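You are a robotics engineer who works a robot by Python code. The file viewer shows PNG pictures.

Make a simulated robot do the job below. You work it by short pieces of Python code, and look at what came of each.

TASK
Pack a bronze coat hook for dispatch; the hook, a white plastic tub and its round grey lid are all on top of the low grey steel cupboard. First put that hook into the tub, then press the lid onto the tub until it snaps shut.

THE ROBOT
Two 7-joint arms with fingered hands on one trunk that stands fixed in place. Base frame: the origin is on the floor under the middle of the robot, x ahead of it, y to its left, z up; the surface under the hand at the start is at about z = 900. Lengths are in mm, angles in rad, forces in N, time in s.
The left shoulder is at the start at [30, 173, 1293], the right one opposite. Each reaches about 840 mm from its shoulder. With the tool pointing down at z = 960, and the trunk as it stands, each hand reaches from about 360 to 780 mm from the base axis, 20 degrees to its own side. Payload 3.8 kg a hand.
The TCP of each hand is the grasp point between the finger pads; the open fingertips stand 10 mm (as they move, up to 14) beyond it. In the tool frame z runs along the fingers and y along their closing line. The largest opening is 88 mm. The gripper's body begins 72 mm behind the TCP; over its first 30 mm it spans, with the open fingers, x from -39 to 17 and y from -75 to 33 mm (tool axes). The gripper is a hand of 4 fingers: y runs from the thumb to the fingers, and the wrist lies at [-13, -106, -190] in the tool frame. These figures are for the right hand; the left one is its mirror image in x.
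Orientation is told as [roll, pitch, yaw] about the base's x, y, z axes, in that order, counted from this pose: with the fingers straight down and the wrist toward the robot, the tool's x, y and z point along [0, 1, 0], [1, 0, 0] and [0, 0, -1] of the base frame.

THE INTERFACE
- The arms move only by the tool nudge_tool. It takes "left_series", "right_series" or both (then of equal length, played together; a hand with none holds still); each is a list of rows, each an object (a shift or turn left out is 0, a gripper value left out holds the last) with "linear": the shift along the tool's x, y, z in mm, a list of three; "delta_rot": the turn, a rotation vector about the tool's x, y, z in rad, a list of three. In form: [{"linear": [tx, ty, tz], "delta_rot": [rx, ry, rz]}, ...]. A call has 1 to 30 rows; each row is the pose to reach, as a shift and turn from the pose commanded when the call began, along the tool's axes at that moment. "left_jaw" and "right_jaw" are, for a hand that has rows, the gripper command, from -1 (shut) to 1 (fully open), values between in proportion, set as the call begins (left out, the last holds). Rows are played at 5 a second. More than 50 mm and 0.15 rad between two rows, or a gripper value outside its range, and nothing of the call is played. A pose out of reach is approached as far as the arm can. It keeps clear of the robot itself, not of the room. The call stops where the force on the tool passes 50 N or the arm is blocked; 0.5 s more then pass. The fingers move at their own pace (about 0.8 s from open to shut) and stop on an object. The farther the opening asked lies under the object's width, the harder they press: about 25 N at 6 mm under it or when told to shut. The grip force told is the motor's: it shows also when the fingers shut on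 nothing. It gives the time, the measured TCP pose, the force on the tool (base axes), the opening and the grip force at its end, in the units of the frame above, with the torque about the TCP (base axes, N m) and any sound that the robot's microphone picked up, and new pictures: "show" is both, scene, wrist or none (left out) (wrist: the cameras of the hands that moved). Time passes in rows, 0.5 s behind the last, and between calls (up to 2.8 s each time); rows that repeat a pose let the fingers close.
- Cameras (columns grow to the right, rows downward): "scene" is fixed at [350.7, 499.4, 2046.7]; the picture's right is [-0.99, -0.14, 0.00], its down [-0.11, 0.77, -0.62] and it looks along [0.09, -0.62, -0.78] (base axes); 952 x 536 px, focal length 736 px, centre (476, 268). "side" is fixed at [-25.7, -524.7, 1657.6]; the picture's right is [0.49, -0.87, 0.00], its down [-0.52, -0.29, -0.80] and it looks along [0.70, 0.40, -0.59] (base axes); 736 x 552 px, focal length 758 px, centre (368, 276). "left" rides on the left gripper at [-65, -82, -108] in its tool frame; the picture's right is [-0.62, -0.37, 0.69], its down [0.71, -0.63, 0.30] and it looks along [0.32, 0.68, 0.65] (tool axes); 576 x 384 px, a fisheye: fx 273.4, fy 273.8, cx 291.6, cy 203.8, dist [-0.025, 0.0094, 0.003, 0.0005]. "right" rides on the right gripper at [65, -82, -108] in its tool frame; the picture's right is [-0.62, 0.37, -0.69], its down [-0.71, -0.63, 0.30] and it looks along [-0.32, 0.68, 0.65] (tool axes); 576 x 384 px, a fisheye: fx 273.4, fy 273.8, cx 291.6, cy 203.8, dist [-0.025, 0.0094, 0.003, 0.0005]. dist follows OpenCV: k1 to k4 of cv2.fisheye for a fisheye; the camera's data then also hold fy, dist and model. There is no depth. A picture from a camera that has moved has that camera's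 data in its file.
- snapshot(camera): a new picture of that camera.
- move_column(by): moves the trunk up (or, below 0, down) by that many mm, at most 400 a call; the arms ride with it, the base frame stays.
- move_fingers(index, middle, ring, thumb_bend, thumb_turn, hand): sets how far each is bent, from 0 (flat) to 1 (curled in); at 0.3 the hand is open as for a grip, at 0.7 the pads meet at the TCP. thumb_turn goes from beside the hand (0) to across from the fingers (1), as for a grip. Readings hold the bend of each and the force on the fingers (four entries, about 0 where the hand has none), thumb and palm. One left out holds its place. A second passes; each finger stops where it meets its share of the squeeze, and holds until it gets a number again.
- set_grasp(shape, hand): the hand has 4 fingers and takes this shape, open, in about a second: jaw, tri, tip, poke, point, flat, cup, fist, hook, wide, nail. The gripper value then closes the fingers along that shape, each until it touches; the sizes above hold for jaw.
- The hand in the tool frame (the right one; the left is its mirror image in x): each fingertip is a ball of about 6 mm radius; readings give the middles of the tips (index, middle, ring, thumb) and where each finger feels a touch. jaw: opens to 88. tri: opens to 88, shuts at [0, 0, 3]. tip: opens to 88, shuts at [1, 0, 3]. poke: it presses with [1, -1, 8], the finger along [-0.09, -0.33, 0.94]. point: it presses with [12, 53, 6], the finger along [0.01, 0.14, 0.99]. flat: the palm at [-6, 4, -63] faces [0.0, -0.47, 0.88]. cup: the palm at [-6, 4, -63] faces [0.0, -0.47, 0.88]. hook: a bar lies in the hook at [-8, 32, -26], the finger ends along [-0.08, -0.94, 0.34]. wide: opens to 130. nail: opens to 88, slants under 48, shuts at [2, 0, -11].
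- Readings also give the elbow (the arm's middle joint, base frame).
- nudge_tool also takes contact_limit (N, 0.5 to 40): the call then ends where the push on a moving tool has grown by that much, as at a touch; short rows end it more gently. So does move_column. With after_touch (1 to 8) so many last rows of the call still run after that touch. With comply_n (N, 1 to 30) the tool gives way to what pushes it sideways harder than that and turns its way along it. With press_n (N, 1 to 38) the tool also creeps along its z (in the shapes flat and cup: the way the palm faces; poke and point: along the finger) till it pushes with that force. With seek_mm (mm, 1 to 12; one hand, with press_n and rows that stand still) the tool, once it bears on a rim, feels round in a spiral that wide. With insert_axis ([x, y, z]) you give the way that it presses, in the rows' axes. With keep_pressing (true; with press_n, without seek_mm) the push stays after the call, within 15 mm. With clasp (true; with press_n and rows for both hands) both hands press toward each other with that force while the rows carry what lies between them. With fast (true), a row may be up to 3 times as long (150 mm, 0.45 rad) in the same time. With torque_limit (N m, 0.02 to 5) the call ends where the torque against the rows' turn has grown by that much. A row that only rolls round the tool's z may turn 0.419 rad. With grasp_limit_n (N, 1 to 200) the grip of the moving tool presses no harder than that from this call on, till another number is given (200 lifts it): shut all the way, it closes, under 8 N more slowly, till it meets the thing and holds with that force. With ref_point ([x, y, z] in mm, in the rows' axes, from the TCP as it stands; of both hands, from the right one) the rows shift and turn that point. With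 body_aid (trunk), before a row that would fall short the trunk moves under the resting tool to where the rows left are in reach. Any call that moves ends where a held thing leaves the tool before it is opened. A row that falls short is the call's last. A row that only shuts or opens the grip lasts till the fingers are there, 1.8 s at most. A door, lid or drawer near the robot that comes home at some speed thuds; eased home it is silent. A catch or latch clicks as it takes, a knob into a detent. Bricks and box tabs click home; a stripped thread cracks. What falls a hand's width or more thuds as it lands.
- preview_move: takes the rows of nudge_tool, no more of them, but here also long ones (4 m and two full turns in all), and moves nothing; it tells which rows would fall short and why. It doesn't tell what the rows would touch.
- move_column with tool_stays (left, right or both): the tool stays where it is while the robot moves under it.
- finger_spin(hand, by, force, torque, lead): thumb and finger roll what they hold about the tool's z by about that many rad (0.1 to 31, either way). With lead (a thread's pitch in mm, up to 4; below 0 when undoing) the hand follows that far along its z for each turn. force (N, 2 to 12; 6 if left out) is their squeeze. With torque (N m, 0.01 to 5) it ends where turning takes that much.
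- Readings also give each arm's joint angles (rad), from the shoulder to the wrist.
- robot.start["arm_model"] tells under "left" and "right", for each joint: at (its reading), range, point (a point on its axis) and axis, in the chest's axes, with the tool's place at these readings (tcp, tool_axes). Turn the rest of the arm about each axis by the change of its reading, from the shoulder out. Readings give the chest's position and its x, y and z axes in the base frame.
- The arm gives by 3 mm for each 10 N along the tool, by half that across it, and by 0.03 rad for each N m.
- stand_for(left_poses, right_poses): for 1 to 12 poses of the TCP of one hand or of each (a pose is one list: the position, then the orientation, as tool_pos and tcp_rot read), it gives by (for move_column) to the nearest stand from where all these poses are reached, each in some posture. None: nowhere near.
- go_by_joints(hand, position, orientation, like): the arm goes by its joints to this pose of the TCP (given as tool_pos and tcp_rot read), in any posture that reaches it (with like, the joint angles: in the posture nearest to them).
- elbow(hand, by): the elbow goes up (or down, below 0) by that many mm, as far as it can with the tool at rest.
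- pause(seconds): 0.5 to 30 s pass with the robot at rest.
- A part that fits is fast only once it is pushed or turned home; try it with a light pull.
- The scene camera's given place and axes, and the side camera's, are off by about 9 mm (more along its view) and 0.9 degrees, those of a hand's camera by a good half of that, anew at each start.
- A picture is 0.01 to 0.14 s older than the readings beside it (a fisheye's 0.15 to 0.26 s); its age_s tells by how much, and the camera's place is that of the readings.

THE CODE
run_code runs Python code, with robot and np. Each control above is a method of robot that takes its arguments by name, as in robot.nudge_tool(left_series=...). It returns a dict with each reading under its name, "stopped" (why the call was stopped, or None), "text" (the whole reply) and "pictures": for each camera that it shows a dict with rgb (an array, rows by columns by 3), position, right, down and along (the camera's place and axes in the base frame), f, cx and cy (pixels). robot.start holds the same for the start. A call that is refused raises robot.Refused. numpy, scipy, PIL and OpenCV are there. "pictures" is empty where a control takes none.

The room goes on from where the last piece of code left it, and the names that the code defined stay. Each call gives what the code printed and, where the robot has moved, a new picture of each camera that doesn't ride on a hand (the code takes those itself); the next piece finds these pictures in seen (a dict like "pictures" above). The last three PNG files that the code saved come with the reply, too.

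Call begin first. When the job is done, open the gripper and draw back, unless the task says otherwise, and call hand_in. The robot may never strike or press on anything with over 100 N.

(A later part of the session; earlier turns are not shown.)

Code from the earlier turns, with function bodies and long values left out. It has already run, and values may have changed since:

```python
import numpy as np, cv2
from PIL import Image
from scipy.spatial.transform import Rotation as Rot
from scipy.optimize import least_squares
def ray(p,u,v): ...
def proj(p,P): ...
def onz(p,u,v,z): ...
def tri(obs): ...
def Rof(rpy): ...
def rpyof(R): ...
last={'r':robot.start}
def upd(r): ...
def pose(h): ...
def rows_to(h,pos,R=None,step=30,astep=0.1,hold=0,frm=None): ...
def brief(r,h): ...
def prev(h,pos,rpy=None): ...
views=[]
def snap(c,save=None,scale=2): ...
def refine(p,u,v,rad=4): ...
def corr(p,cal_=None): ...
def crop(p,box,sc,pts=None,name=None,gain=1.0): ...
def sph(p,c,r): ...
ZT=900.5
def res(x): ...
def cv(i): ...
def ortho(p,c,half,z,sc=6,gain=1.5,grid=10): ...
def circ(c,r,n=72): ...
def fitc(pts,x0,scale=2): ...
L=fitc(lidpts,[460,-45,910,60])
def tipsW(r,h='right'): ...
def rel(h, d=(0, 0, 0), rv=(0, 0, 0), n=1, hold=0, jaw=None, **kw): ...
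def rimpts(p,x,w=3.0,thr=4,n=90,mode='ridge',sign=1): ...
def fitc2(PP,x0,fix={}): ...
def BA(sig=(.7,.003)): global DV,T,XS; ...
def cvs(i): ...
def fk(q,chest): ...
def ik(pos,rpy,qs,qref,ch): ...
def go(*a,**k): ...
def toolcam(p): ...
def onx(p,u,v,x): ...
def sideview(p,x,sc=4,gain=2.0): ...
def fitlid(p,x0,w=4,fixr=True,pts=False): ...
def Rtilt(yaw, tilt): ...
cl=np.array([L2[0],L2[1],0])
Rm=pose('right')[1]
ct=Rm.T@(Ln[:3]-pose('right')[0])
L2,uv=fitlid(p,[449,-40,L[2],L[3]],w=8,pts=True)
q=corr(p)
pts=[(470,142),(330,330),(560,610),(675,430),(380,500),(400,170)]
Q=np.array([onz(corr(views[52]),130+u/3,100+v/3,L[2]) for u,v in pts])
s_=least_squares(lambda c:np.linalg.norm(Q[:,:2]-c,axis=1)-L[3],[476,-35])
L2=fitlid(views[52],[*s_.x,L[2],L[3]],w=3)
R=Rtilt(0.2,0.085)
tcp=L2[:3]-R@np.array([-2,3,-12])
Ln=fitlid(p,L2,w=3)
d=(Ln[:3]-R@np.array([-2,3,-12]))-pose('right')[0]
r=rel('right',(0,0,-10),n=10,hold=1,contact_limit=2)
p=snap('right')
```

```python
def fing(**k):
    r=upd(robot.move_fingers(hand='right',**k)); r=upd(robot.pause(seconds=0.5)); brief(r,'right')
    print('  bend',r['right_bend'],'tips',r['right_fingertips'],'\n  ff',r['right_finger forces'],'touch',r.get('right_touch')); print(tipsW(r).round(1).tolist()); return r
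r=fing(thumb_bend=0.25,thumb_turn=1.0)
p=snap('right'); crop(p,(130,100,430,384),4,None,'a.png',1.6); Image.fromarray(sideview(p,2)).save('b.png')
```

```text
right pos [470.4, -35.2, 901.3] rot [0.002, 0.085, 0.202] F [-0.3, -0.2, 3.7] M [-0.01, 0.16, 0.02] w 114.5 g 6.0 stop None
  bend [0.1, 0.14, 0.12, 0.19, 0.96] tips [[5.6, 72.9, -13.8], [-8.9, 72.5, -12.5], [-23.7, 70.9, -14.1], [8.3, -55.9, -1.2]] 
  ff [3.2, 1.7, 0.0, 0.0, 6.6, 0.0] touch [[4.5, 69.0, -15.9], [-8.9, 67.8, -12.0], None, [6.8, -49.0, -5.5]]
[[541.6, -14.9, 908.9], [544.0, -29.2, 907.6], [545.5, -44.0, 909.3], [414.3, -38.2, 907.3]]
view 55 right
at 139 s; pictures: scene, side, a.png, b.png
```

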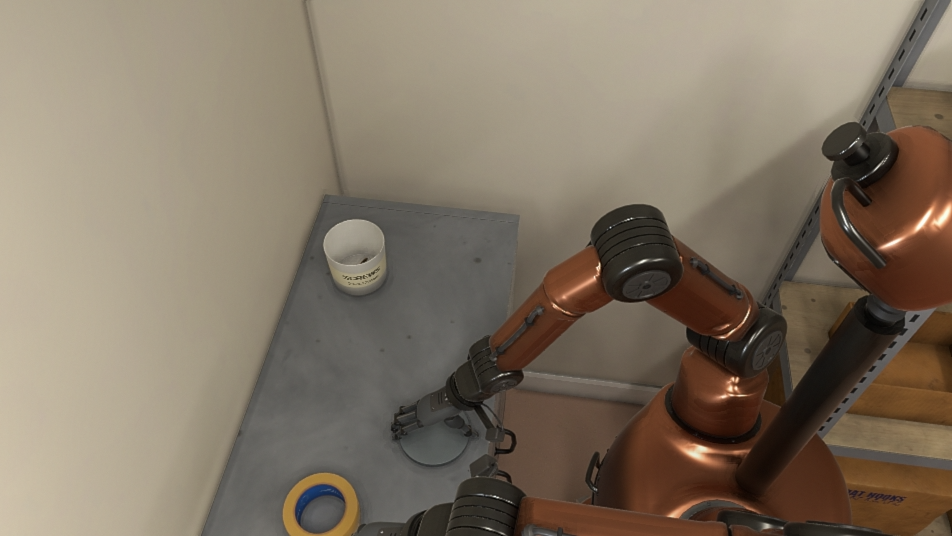

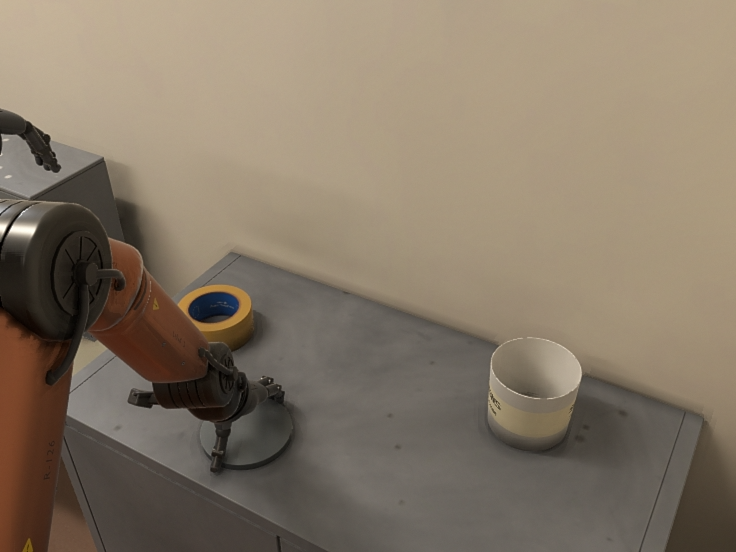

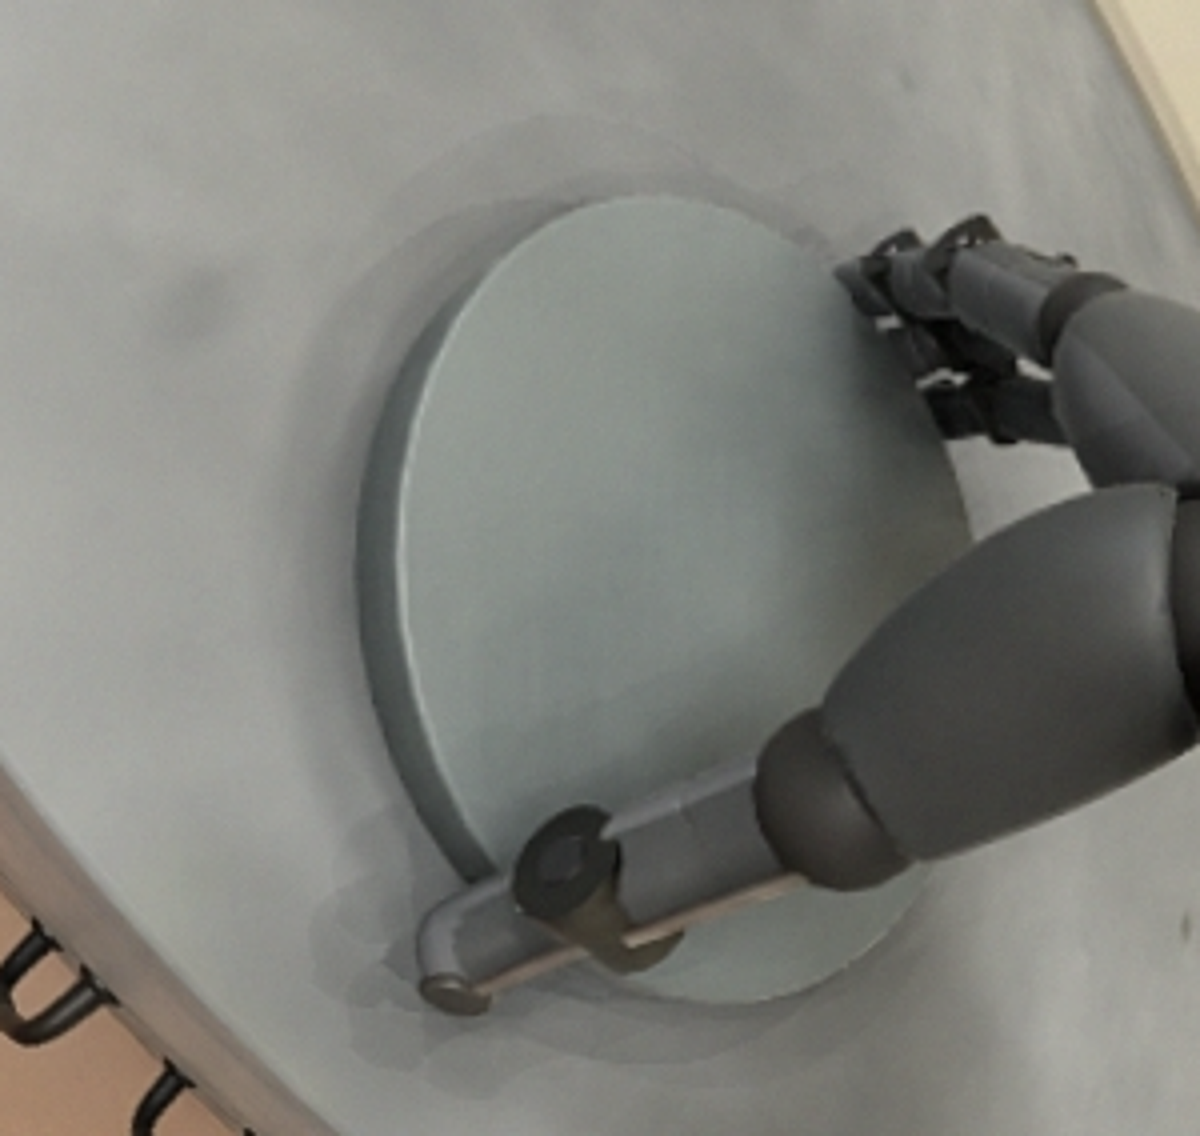

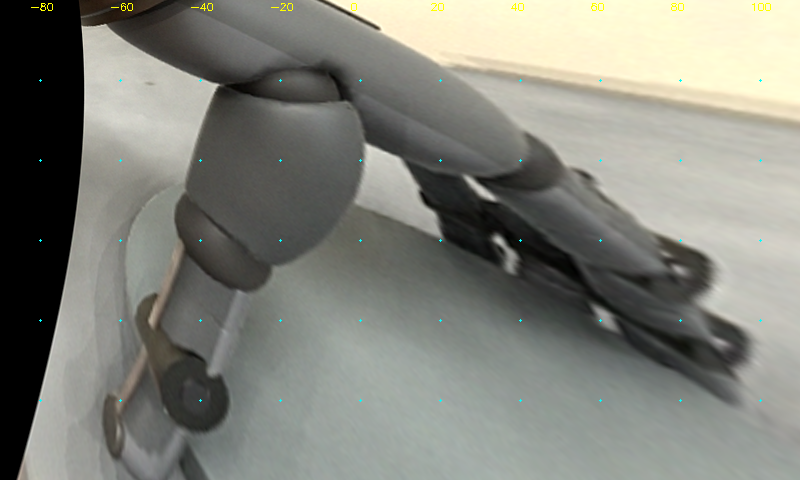

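```python
r=rel('right',(0,0,9),n=9,hold=3); print(r['right_fingertips'],r['right_bend'])
p=snap('right'); crop(p,(130,100,430,384),4,None,'a.png',1.6)
p=snap('side'); crop(p,(170,360,330,490),6,None,'b.png',1.5);
```

```text
right pos [470.4, -34.3, 908.5] rot [0.002, 0.084, 0.201] F [-1.1, -0.6, 0.7] M [-0.02, 0.02, -0.04] w 108.6 g 4.7 stop None
    ["right joints allow a turn about the tool's z of: [3.316, -3.665]"]
    ff [3.4, 1.9, 0.0, 0.0, 5.1, 0.0] touch [[5.0, 66.6, -14.5], [-7.8, 68.6, -12.2], None, [5.8, -47.9, 2.4]]
[[5.0, 72.3, -14.3], [-8.9, 71.8, -11.5], [-23.7, 70.9, -14.1], [6.3, -50.1, 0.7]] [0.11, 0.14, 0.12, 0.21, 0.94]
view 56 right
view 57 side
at 141 s; pictures: scene, side, a.png, b.png
```

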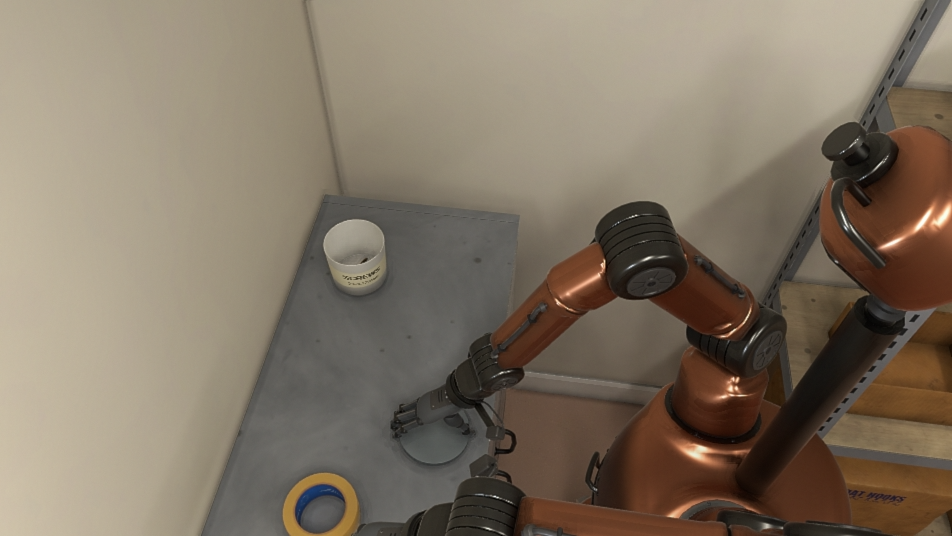

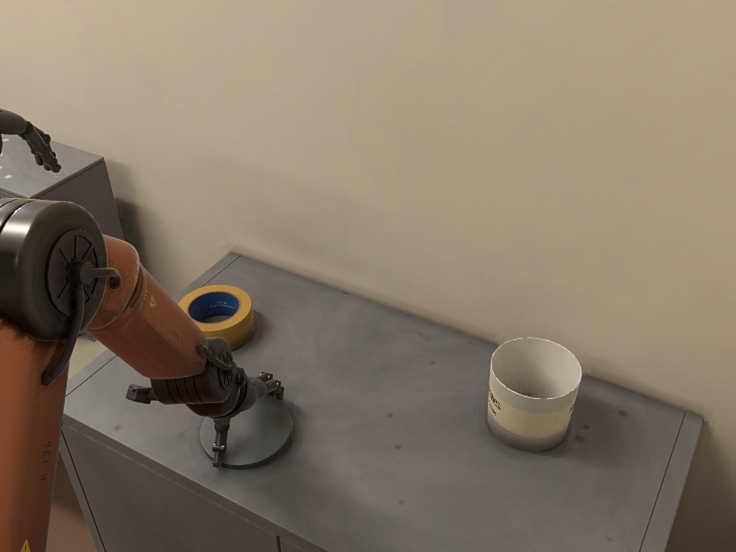

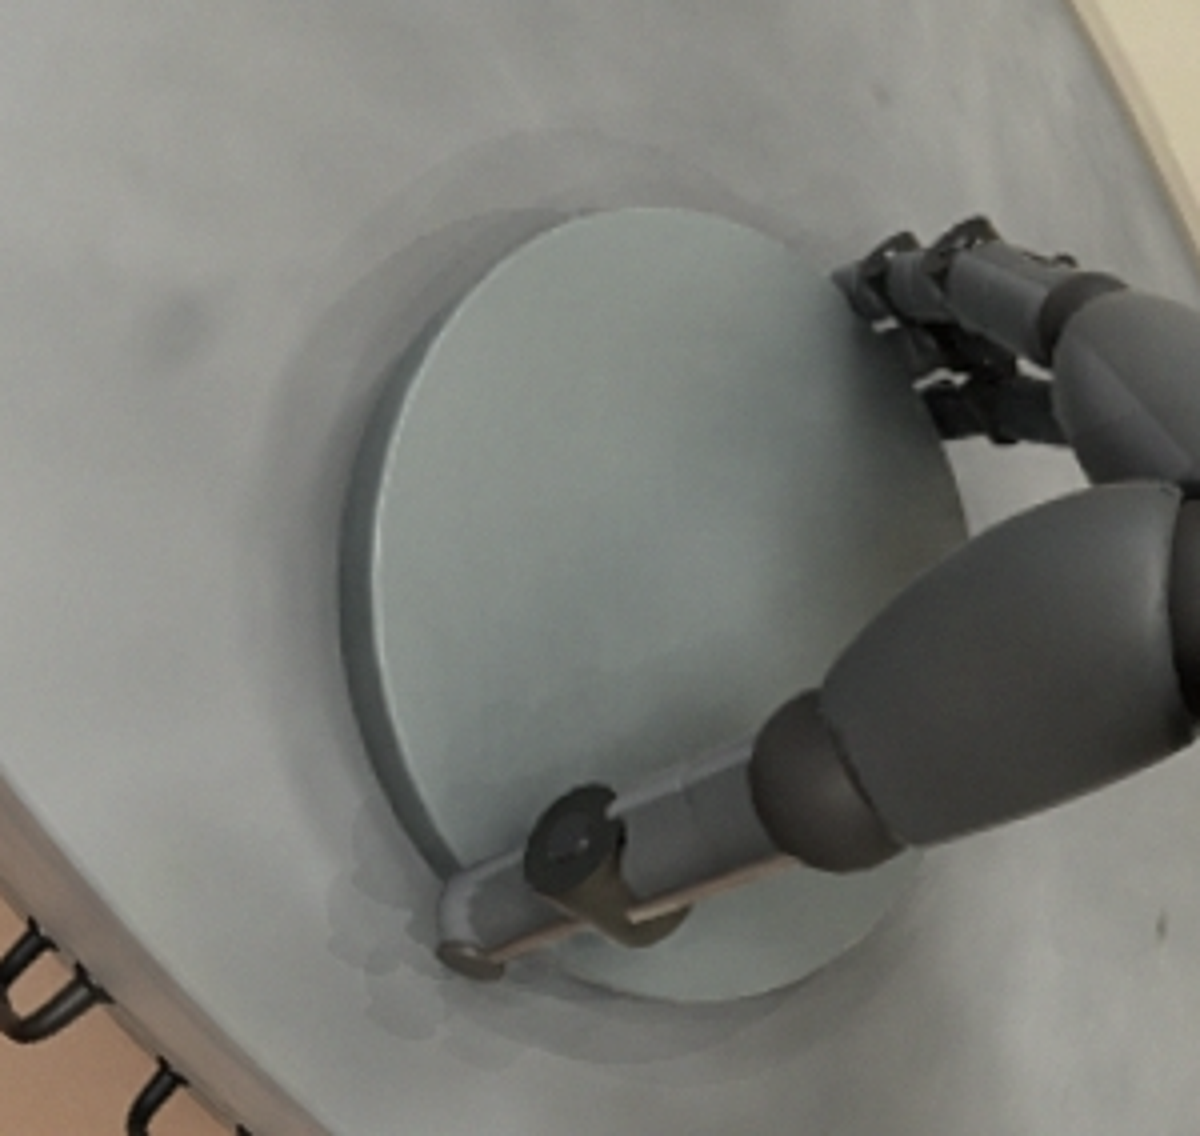

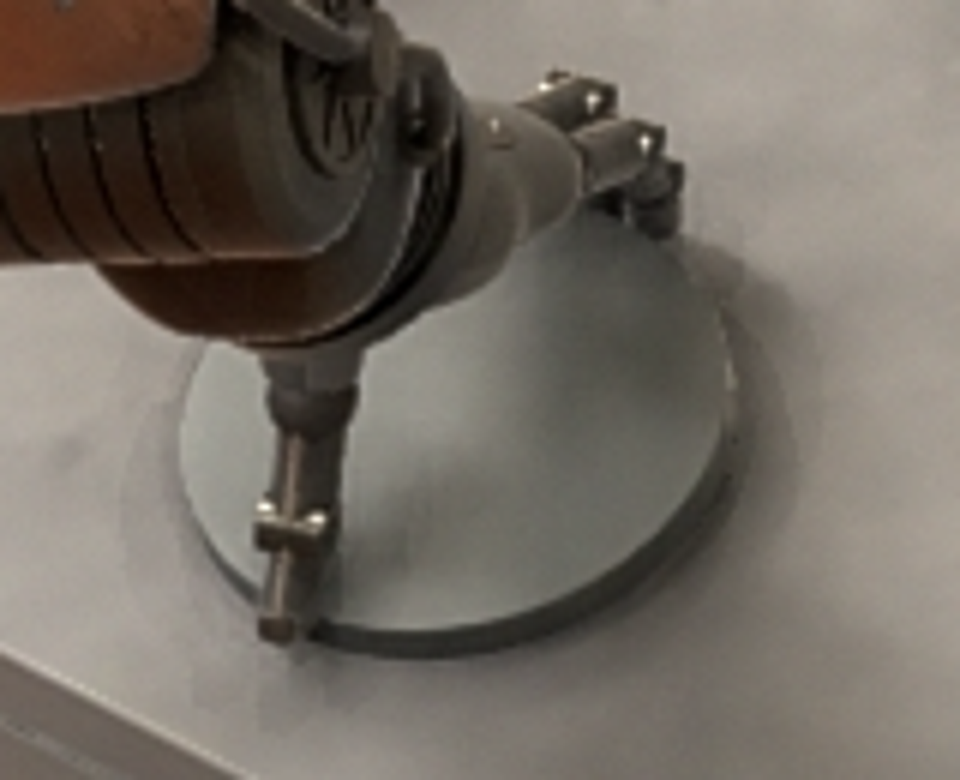

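```python
r=rel('right',(0,0,-5),n=5,hold=1,contact_limit=4)
r=rel('right',hold=5,jaw=1)
r=rel('right',(0,0,50),n=6,hold=2)
p=snap('right'); L2,uv=fitlid(p,[479,-34,L[2],L[3]],w=7,pts=True)
q=corr(p); crop(p,(130,100,430,384),3,[(uv,(255,0,0)),(proj(q,circ(L2[:3],L2[3])),(0,0,255))],'b.png',1.6)
TC=np.array([680.6,-346.0,999.8])
def poses_for(c,z,yl=-0.9,al=0.09,yr=0.0):
    RR=Rof([0,0,yr]); ax=RR[:,0]
    pr=np.r_[c[:2],z]-ax*60-RR@np.array([0,0,3])
    RL=Rtilt(yl,-al); tip=np.r_[c[:2],z]+ax*65
    pl=tip-RL@np.array([9,77,-7])
    return list(pl)+list(rpyof(RL)),list(pr)+list(rpyof(RR))
for c,z in [(L2,907),((570,-160),907),((570,-160),1025),(TC,1025),(TC,995)]:
    pl,pr=poses_for(np.array(c),z)
    print(np.round(pl,2),np.round(pr,2),robot.stand_for(left_poses=[pl],right_poses=[pr])['text'])
```

```text
right pos [470.4, -35.0, 906.5] rot [0.004, 0.091, 0.198] F [-0.9, 0.3, 1.9] M [-0.04, 0.16, 0.0] w 109.1 g 5.6 stop stopped in row 6 (right hand): the force on the tool changed by as much as was asked; the commanded pose now lies on the row's line, as far along as the tool got
    ["right joints allow a turn about the tool's z of: [3.316, -3.665]", "stopped in row 6 (right hand): the force on the tool changed by as much as was asked; the commanded pose now lies on the row's line, as far along as the tool got"]
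    ff [3.3, 1.7, 0.1, 0.1, 5.8, 0.0] touch [[5.3, 66.7, -15.2], [-8.2, 68.7, -11.8], None, [5.1, -48.8, 0.2]]
right pos [470.5, -35.7, 905.7] rot [0.004, 0.087, 0.2] F [0.0, -0.7, -0.8] M [0.03, 0.0, -0.03] w 129.7 g 0.1 stop None
    ["right joints allow a turn about the tool's z of: [3.316, -3.665]"]
    ff [0.2, 0.0, 0.0, 0.0, 0.1, 0.1] touch None
right pos [471.4, -35.5, 956.9] rot [0.004, 0.087, 0.2] F [-0.4, -0.4, 0.3] M [0.02, -0.02, 0.03] w 130.0 g 0.0 stop None
    ["right joints allow a turn about the tool's z of: [3.316, -3.491]"]
    ff [0.1, 0.0, 0.0, 0.1, 0.1, 0.0] touch None
view 58 right
lid [476.9 -38.4 911.9  59.1] 109
[422.61  80.55 893.11   0.    -0.09  -0.9 ] [476.94 -98.44 910.     0.     0.     0.  ] by: 0.0
[515.67 -41.02 893.11   0.    -0.09  -0.9 ] [ 570. -220.  910.    0.    0.    0.] by: 0.0
[ 515.67  -41.02 1011.11    0.     -0.09   -0.9 ] [ 570. -220. 1028.    0.    0.    0.] by: 0.0
[ 626.27 -227.02 1011.11    0.     -0.09   -0.9 ] [ 680.6 -406.  1028.     0.     0.     0. ] by: None
[ 626.27 -227.02  981.11    0.     -0.09   -0.9 ] [ 680.6 -406.   998.     0.     0.     0. ] by: None
at 146 s; pictures: scene, side, b.png
```

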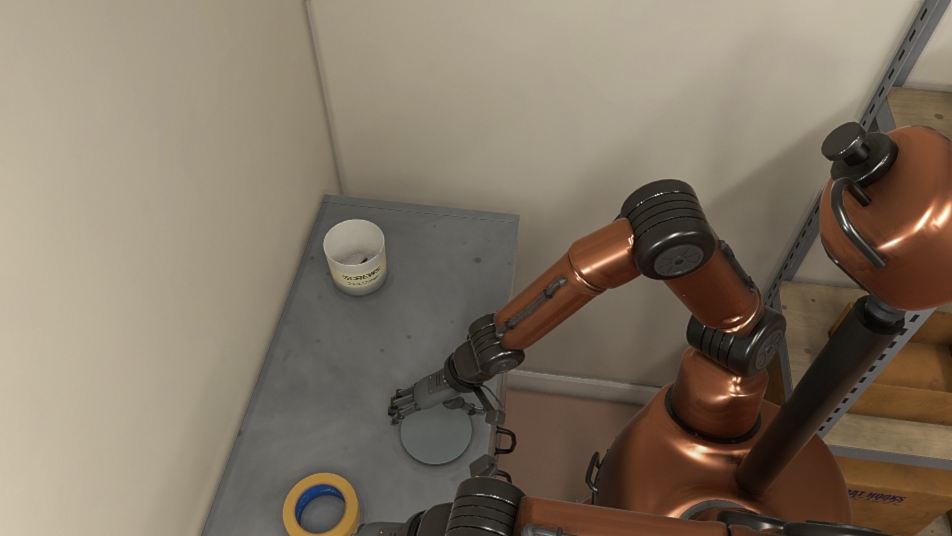

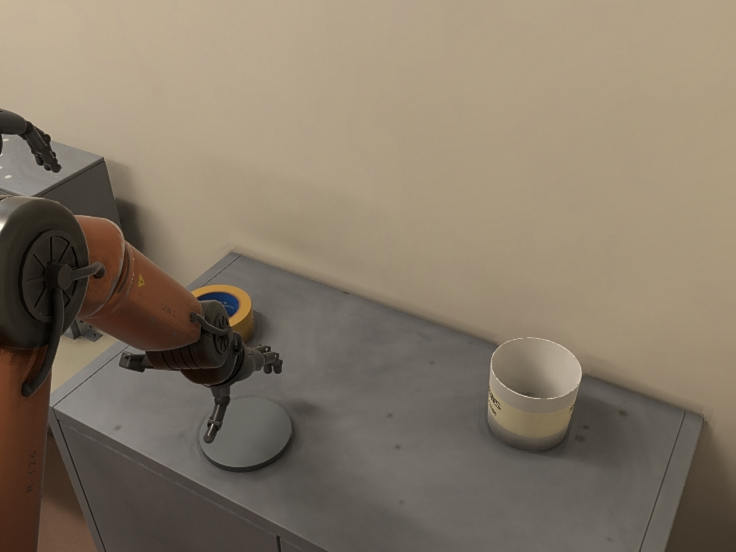

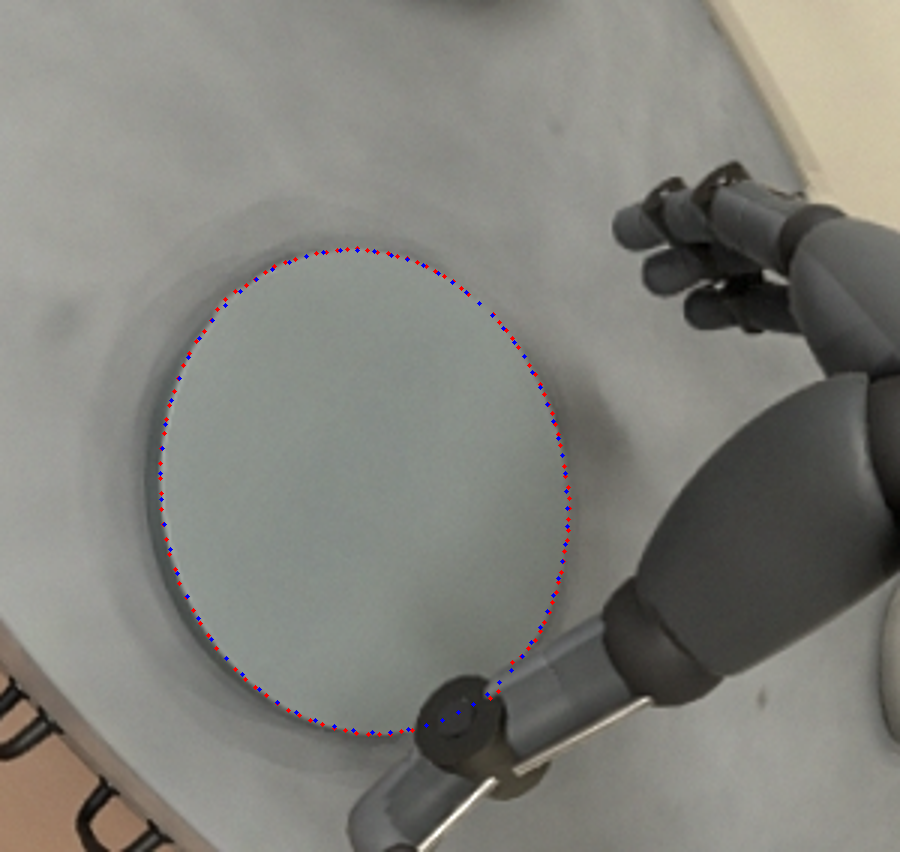

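```python
def wristd(p,h,cz=1103):
    R=Rof(p[3:]); w=np.array(p[:3])+R@np.array([-13 if h=='right' else 13,-106,-190]); s=np.array([30,-173 if h=='right' else 173,cz])
    return np.linalg.norm(w-s).round()
for yr in (0,-0.15,-0.3):
    pl,pr=poses_for(TC,1020,yr=yr)
    print('R',yr,wristd(pr,'right'),robot.stand_for(right_poses=[pr])['text'])
    for yl,al in [(-0.9,0.09),(-0.7,0.09),(-0.9,0.25),(-0.7,0.25)]:
        pl,pr=poses_for(TC,1020,yl,al,yr)
        print('   L',yl,al,wristd(pl,'left'),robot.stand_for(left_poses=[pl])['text'])
```

```text
R 0 608.0 by: None
   L -0.9 0.09 613.0 by: None
   L -0.7 0.09 602.0 by: None
   L -0.9 0.25 587.0 by: 0.0
   L -0.7 0.25 575.0 by: -100.0
R -0.15 592.0 by: 100.0
   L -0.9 0.09 622.0 by: None
   L -0.7 0.09 610.0 by: None
   L -0.9 0.25 596.0 by: None
   L -0.7 0.25 583.0 by: None
R -0.3 579.0 by: 100.0
   L -0.9 0.09 631.0 by: None
   L -0.7 0.09 620.0 by: None
   L -0.9 0.25 605.0 by: None
   L -0.7 0.25 592.0 by: None
at 146 s; pictures: scene, side
```

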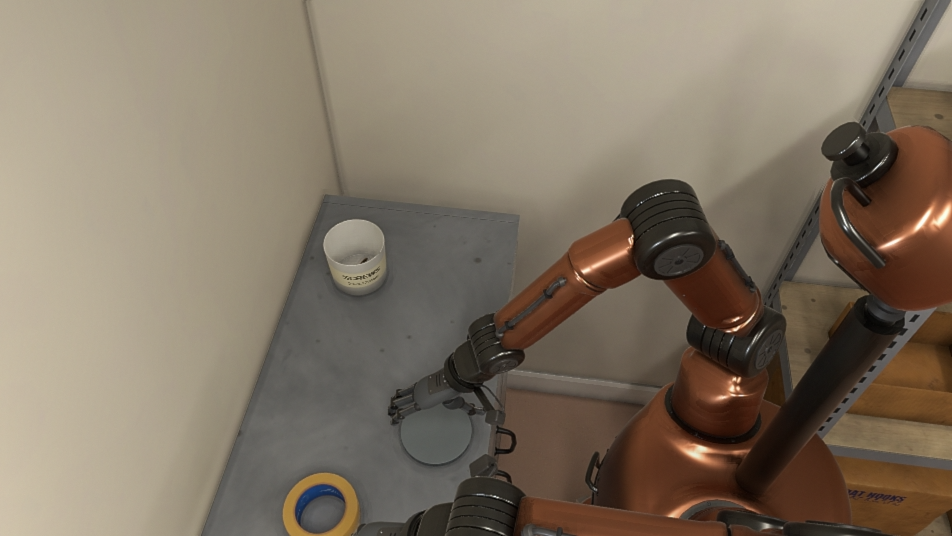

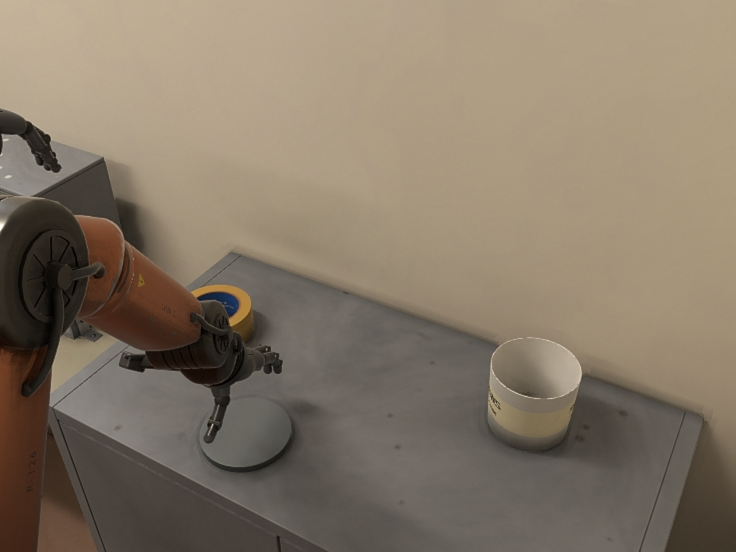

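```python
go('right',[477,-115,975],[0,0,0],step=20,astep=0.06)
r=upd(robot.set_grasp(shape='jaw',hand='right'))
r=rel('right',hold=4,jaw=0.15); print(r['right_fingertips'])
r=upd(robot.move_fingers(hand='left',index=1.0,middle=0.05,ring=1.0,thumb_bend=0.0,thumb_turn=0.0))
r=upd(robot.pause(seconds=1)); print(r['left_bend'],r['left_fingertips'])
RL=Rtilt(-0.9,-0.25)
prev('left',[430,110,1020],rpyof(RL))
go('left',[430,110,1020],rpyof(RL),step=20,astep=0.07,hold=2); print(last['r']['left_joint angles'],last['r']['left_elbow'],tipsW(last['r'],'left').round(1))
snap('left','a.png'); snap('right','b.png');
```

```text
right pos [476.5, -115.6, 974.2] rot [0.005, 0.004, 0.002] F [-0.3, 0.0, 1.0] M [0.05, -0.01, 0.01] w 130.0 g 0.0 stop None
    ["right joints allow a turn about the tool's z of: [3.491, -0.349]"]
right pos [476.7, -115.2, 974.3] rot [0.003, 0.004, 0.002] F [-0.5, -0.3, 0.2] M [0.0, 0.02, 0.04] w 50.3 g 0.0 stop None
    ["right joints allow a turn about the tool's z of: [3.491, -0.349]"]
    ff [0.0, 0.1, 0.0, 0.1, 0.0, 0.0] touch None
[[4.4, 30.8, 3.2], [-9.0, 32.1, 3.1], [-22.8, 32.4, 0.2], [-0.5, -31.3, 3.4]]
[0.63, 0.05, 0.87, 0.1, 0.26] [[-6.9, 8.5, 5.4], [8.5, 83.7, -11.6], [18.8, -20.7, -30.0], [-81.0, -50.1, -45.7]]
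every row is in reach
left fingertips at the last pose, as now bent (base frame): [[430.0, 100.0, 1017.0], [485.0, 54.0, 1052.0], [427.0, 144.0, 1044.0], [329.0, 108.0, 1053.0]]
left pos [430.5, 108.9, 1018.0] rot [0.004, -0.252, -0.901] F [1.4, -0.3, -0.5] M [0.01, -0.01, -0.01] w 87.5 g 0.0 stop None
    ["left joints allow a turn about the tool's z of: [3.316, -0.175]"]
[0.094, 0.234, -0.009, 2.26, 1.283, 0.44, -2.246] [139.7, 289.1, 1383.3] [[ 415.1  122.9 1040. ]
 [ 485.6   52.9 1050.1]
 [ 433.9  137.9 1066.9]
 [ 325.7   96.4 1082. ]]
view 59 left
view 60 right
at 156 s; pictures: scene, side, a.png, b.png
```

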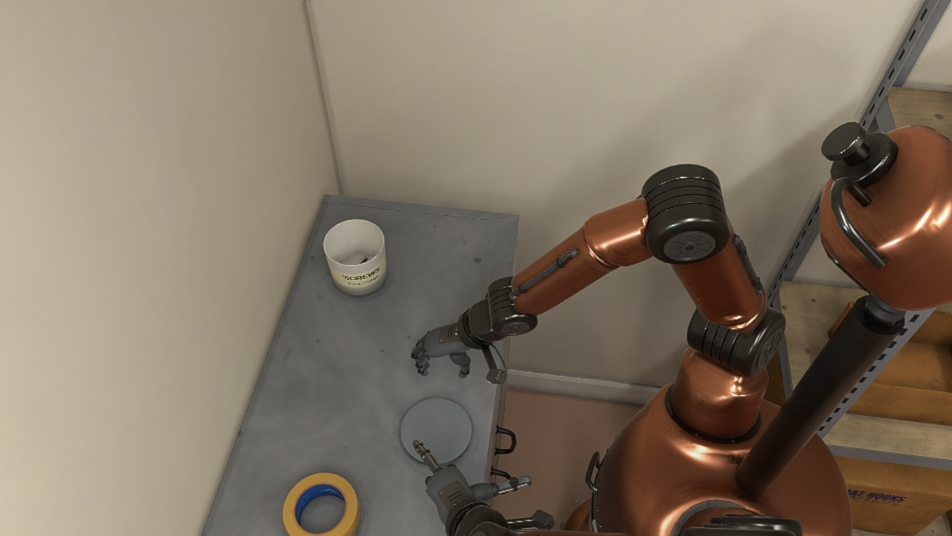

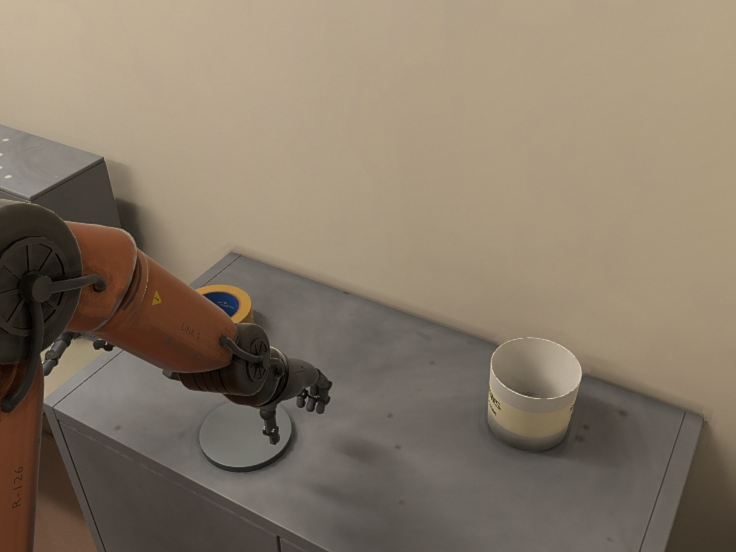

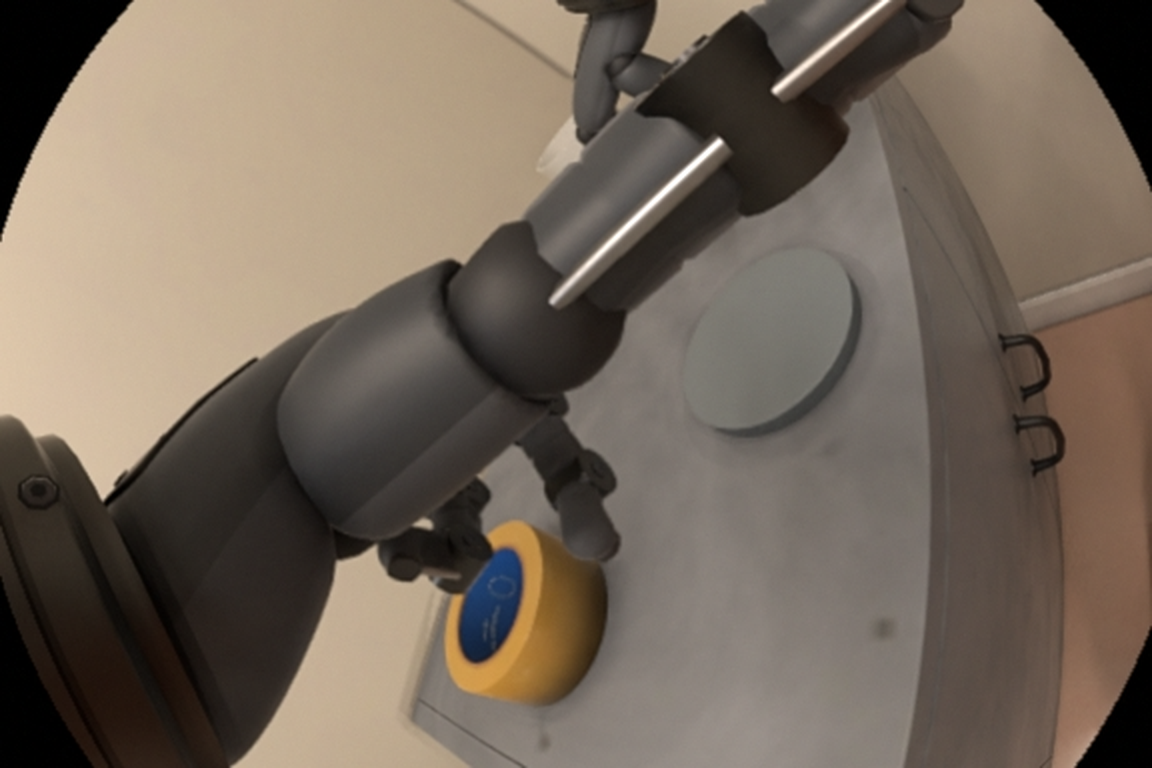

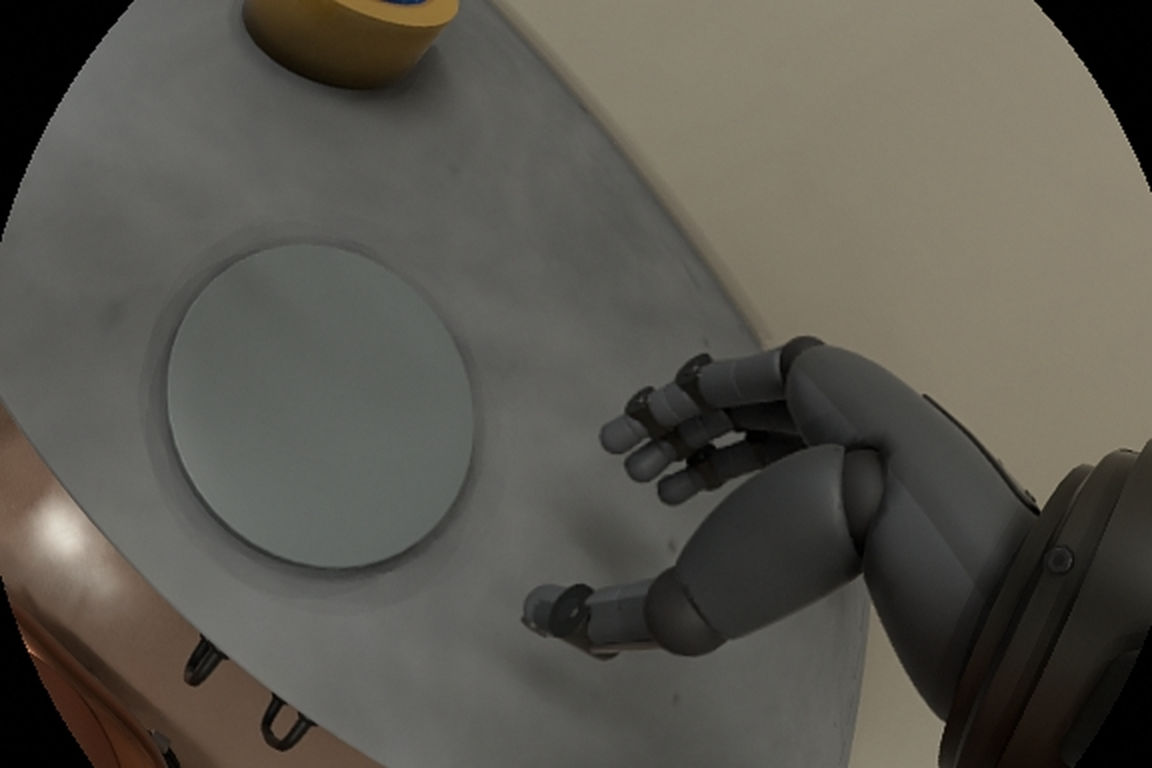

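```python
r=upd(robot.set_grasp(shape='point',hand='left')); r=upd(robot.pause(seconds=1.5))
print(r['left_bend'],r['left_fingertips'],r['left_width']); print(tipsW(r,'left').round(1))
p=snap('left','a.png'); Image.fromarray(sideview(p,-3)).save('b.png')
```

```text
[0.29, 1.0, 1.0, 0.98, 0.87] [[-11.1, 52.4, -0.3], [7.9, -6.1, -49.3], [21.4, -7.6, -52.2], [-15.0, 26.2, -23.0]] 0.0
[[ 453.3   62.3 1031.3]
 [ 425.2  127.9 1064.3]
 [ 434.4  138.  1066.8]
 [ 430.9   84.1 1046.7]]
view 61 left
at 159 s; pictures: scene, side, a.png, b.png
```

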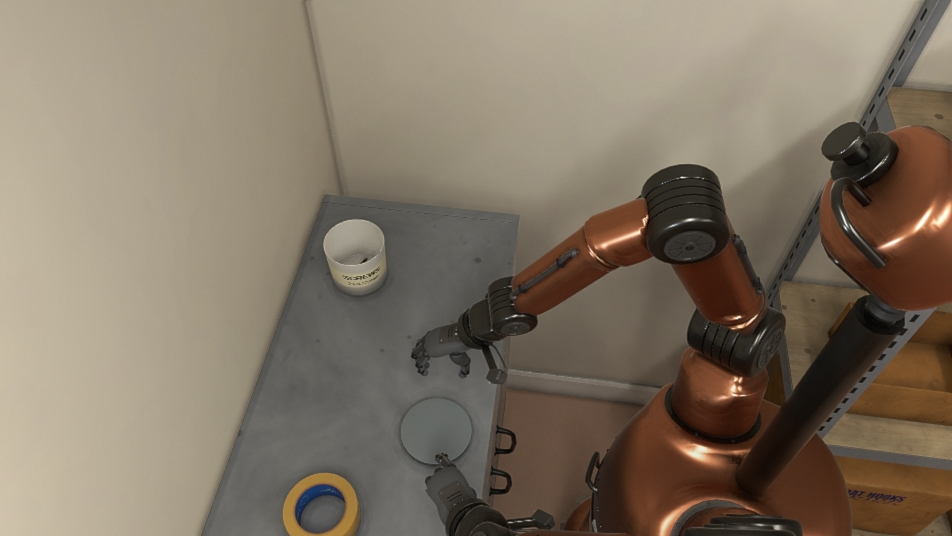

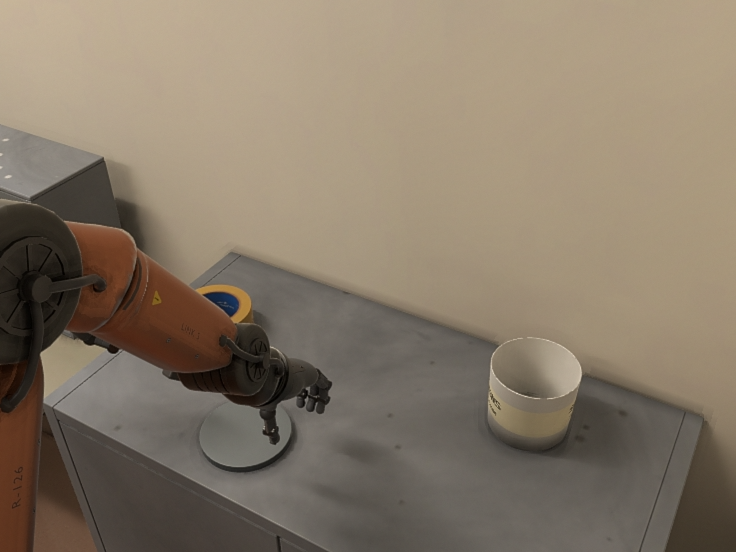

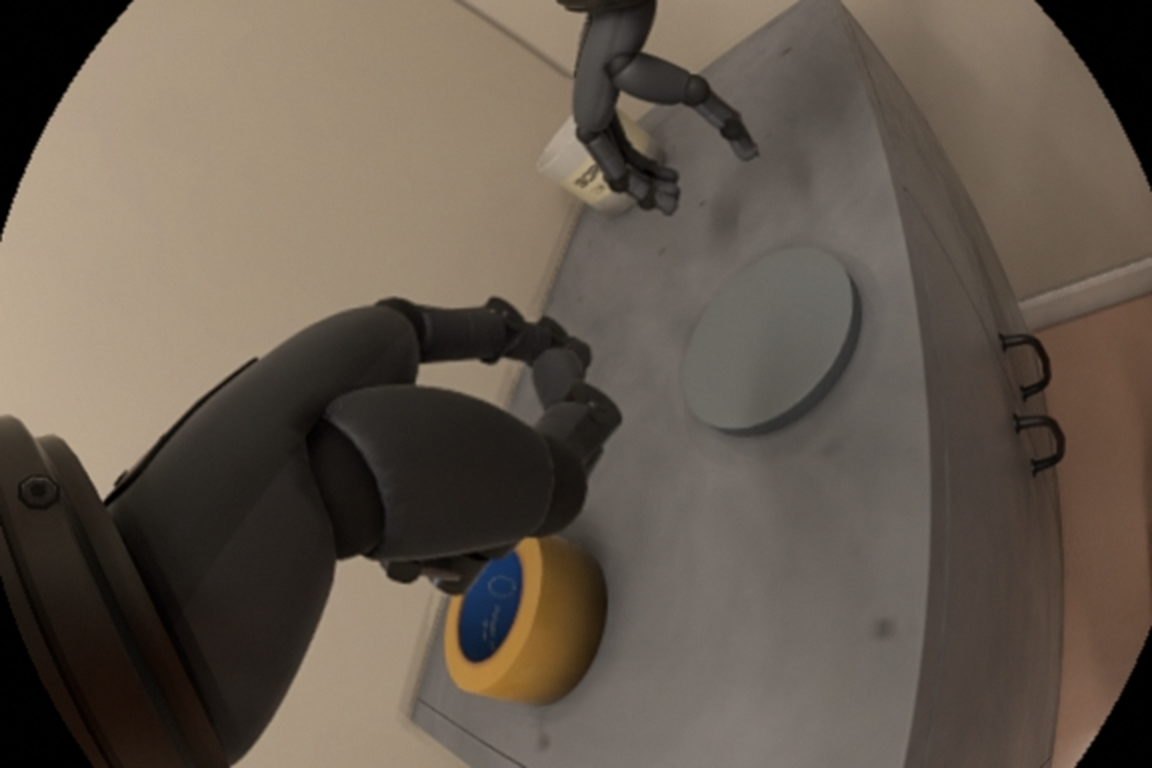

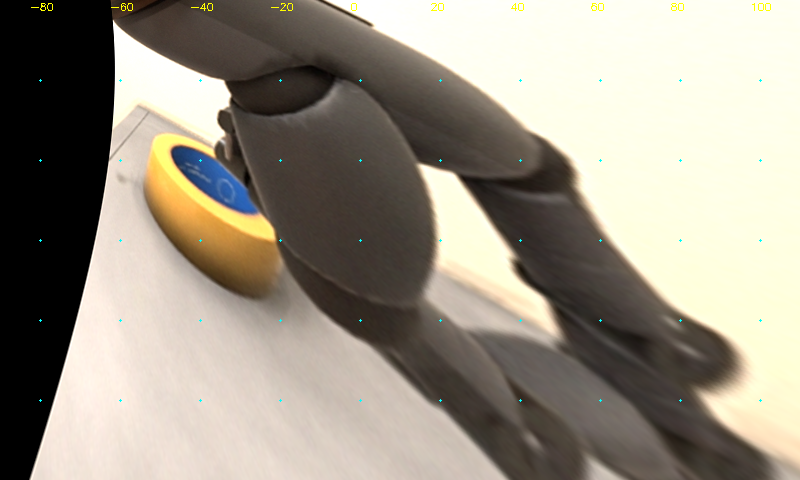

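```python
r=upd(robot.move_column(by=70,tool_stays='both')); brief(r,'right'); brief(r,'left'); print(r['chest position'])
YR=-0.05; RR=Rof([0,0,YR]); RL=Rtilt(-0.8,-0.22)
cR=np.array([59,-4.8,3.3]); nR=np.array([0.997,-0.079,0]); tipL=np.array([-11.1,52.4,0.])
def two(c,z,gap=0,RL_=None):
    RL_=RL if RL_ is None else RL_
    c3=np.array([c[0],c[1],z]); n=RR@nR
    return c3+n*(65.1+gap)-RL_@tipL, c3-n*gap-RR@cR
def rows2(pl,Rl,pr,Rr,step=20,astep=0.06,hold=0,frm=None):
    fl,fr=(pose('left'),pose('right')) if frm is None else frm
    n=max(len(rows_to('left',pl,Rl,step,astep,frm=fl)),len(rows_to('right',pr,Rr,step,astep,frm=fr)))
    out=[]
    for (p0,Rc),p1,R1 in((fl,pl,Rl),(fr,pr,Rr)):
        d=Rc.T@(p1-p0); rv=Rot.from_matrix(Rc.T@R1).as_rotvec()
        rows=[{'linear':(d*i/n).tolist(),'delta_rot':(rv*i/n).tolist()} for i in range(1,n+1)]
        out.append(rows+[rows[-1]]*hold)
    return out
pl,pr=two(L2,945,8)
a,b=rows2(pl,RL,pr,RR,12,hold=3); r=upd(robot.nudge_tool(left_series=a,right_series=b)); brief(r,'left'); brief(r,'right')
def path2(wps):
    A=[];B=[]
    for c,z,Rl in wps:
        pl,pr=two(c,z,0,Rl)
        for (p0,Rc),p1,R1,o in((pose('left'),pl,Rl,A),(pose('right'),pr,RR,B)):
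            o.append({'linear':(Rc.T@(p1-p0)).tolist(),'delta_rot':Rot.from_matrix(Rc.T@R1).as_rotvec().tolist()})
    return A,B
for RL2 in (RL,Rtilt(-0.8,-0.42)):
    wps=[(L2,907,RL),(L2,920,RL),((530,-110),920,RL),((560,-150),950,RL),((570,-170),1025,RL2),((610,-230),1025,RL2),((645,-290),1025,RL2),(TC,1025,RL2),(TC+[8,-8,0],1015,RL2),(TC,993,RL2)]
    A,B=path2(wps); print(robot.preview_move(left_series=A,right_series=B)['text'])
    pl,pr=two(TC,1025,0,RL2); print(wristd(list(pl)+list(rpyof(RL2)),'left',1173),wristd(list(pr)+list(rpyof(RR)),'right',1173))
snap('left','a.png'); snap('right','b.png');
```

```text
right pos [476.0, -115.2, 974.2] rot [0.003, 0.004, 0.002] F [0.5, -0.3, -0.1] M [0.01, 0.01, 0.01] w 50.4 g 0.1 stop None
left pos [430.5, 108.7, 1017.6] rot [0.006, -0.252, -0.903] F [-0.6, -1.1, 0.3] M [0.01, 0.02, 0.01] w 0.0 g 0.1 stop None
[0.9, -0.7, 1172.1]
left pos [446.0, 80.7, 933.9] rot [-0.003, -0.223, -0.797] F [-0.5, 0.5, 0.6] M [-0.02, -0.01, 0.03] w 0.0 g 0.1 stop None
    ["left joints allow a turn about the tool's z of: [3.491, -0.524]", "right joints allow a turn about the tool's z of: [0.698, -0.698]"]
right pos [480.6, -106.3, 948.3] rot [-0.002, -0.007, -0.051] F [0.1, -0.6, -0.3] M [0.0, -0.03, 0.0] w 50.4 g 0.1 stop None
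    ["left joints allow a turn about the tool's z of: [3.491, -0.524]", "right joints allow a turn about the tool's z of: [0.698, -0.698]"]
every row is in reach
left fingertips at the last pose, as now bent (base frame): [[679.0, -283.0, 992.0], [645.0, -220.0, 1027.0], [653.0, -210.0, 1030.0], [654.0, -263.0, 1009.0]]
right fingertips at the last pose, as now bent (base frame): [[713.0, -400.0, 993.0], [713.0, -414.0, 993.0], [712.0, -428.0, 996.0], [650.0, -402.0, 993.0]]
607.0 598.0
every row is in reach
left fingertips at the last pose, as now bent (base frame): [[679.0, -283.0, 992.0], [641.0, -216.0, 1013.0], [648.0, -205.0, 1015.0], [652.0, -261.0, 1002.0]]
right fingertips at the last pose, as now bent (base frame): [[713.0, -400.0, 993.0], [713.0, -414.0, 993.0], [712.0, -428.0, 996.0], [650.0, -402.0, 993.0]]
583.0 598.0
view 62 left
view 63 right
at 163 s; pictures: scene, side, a.png, b.png
```

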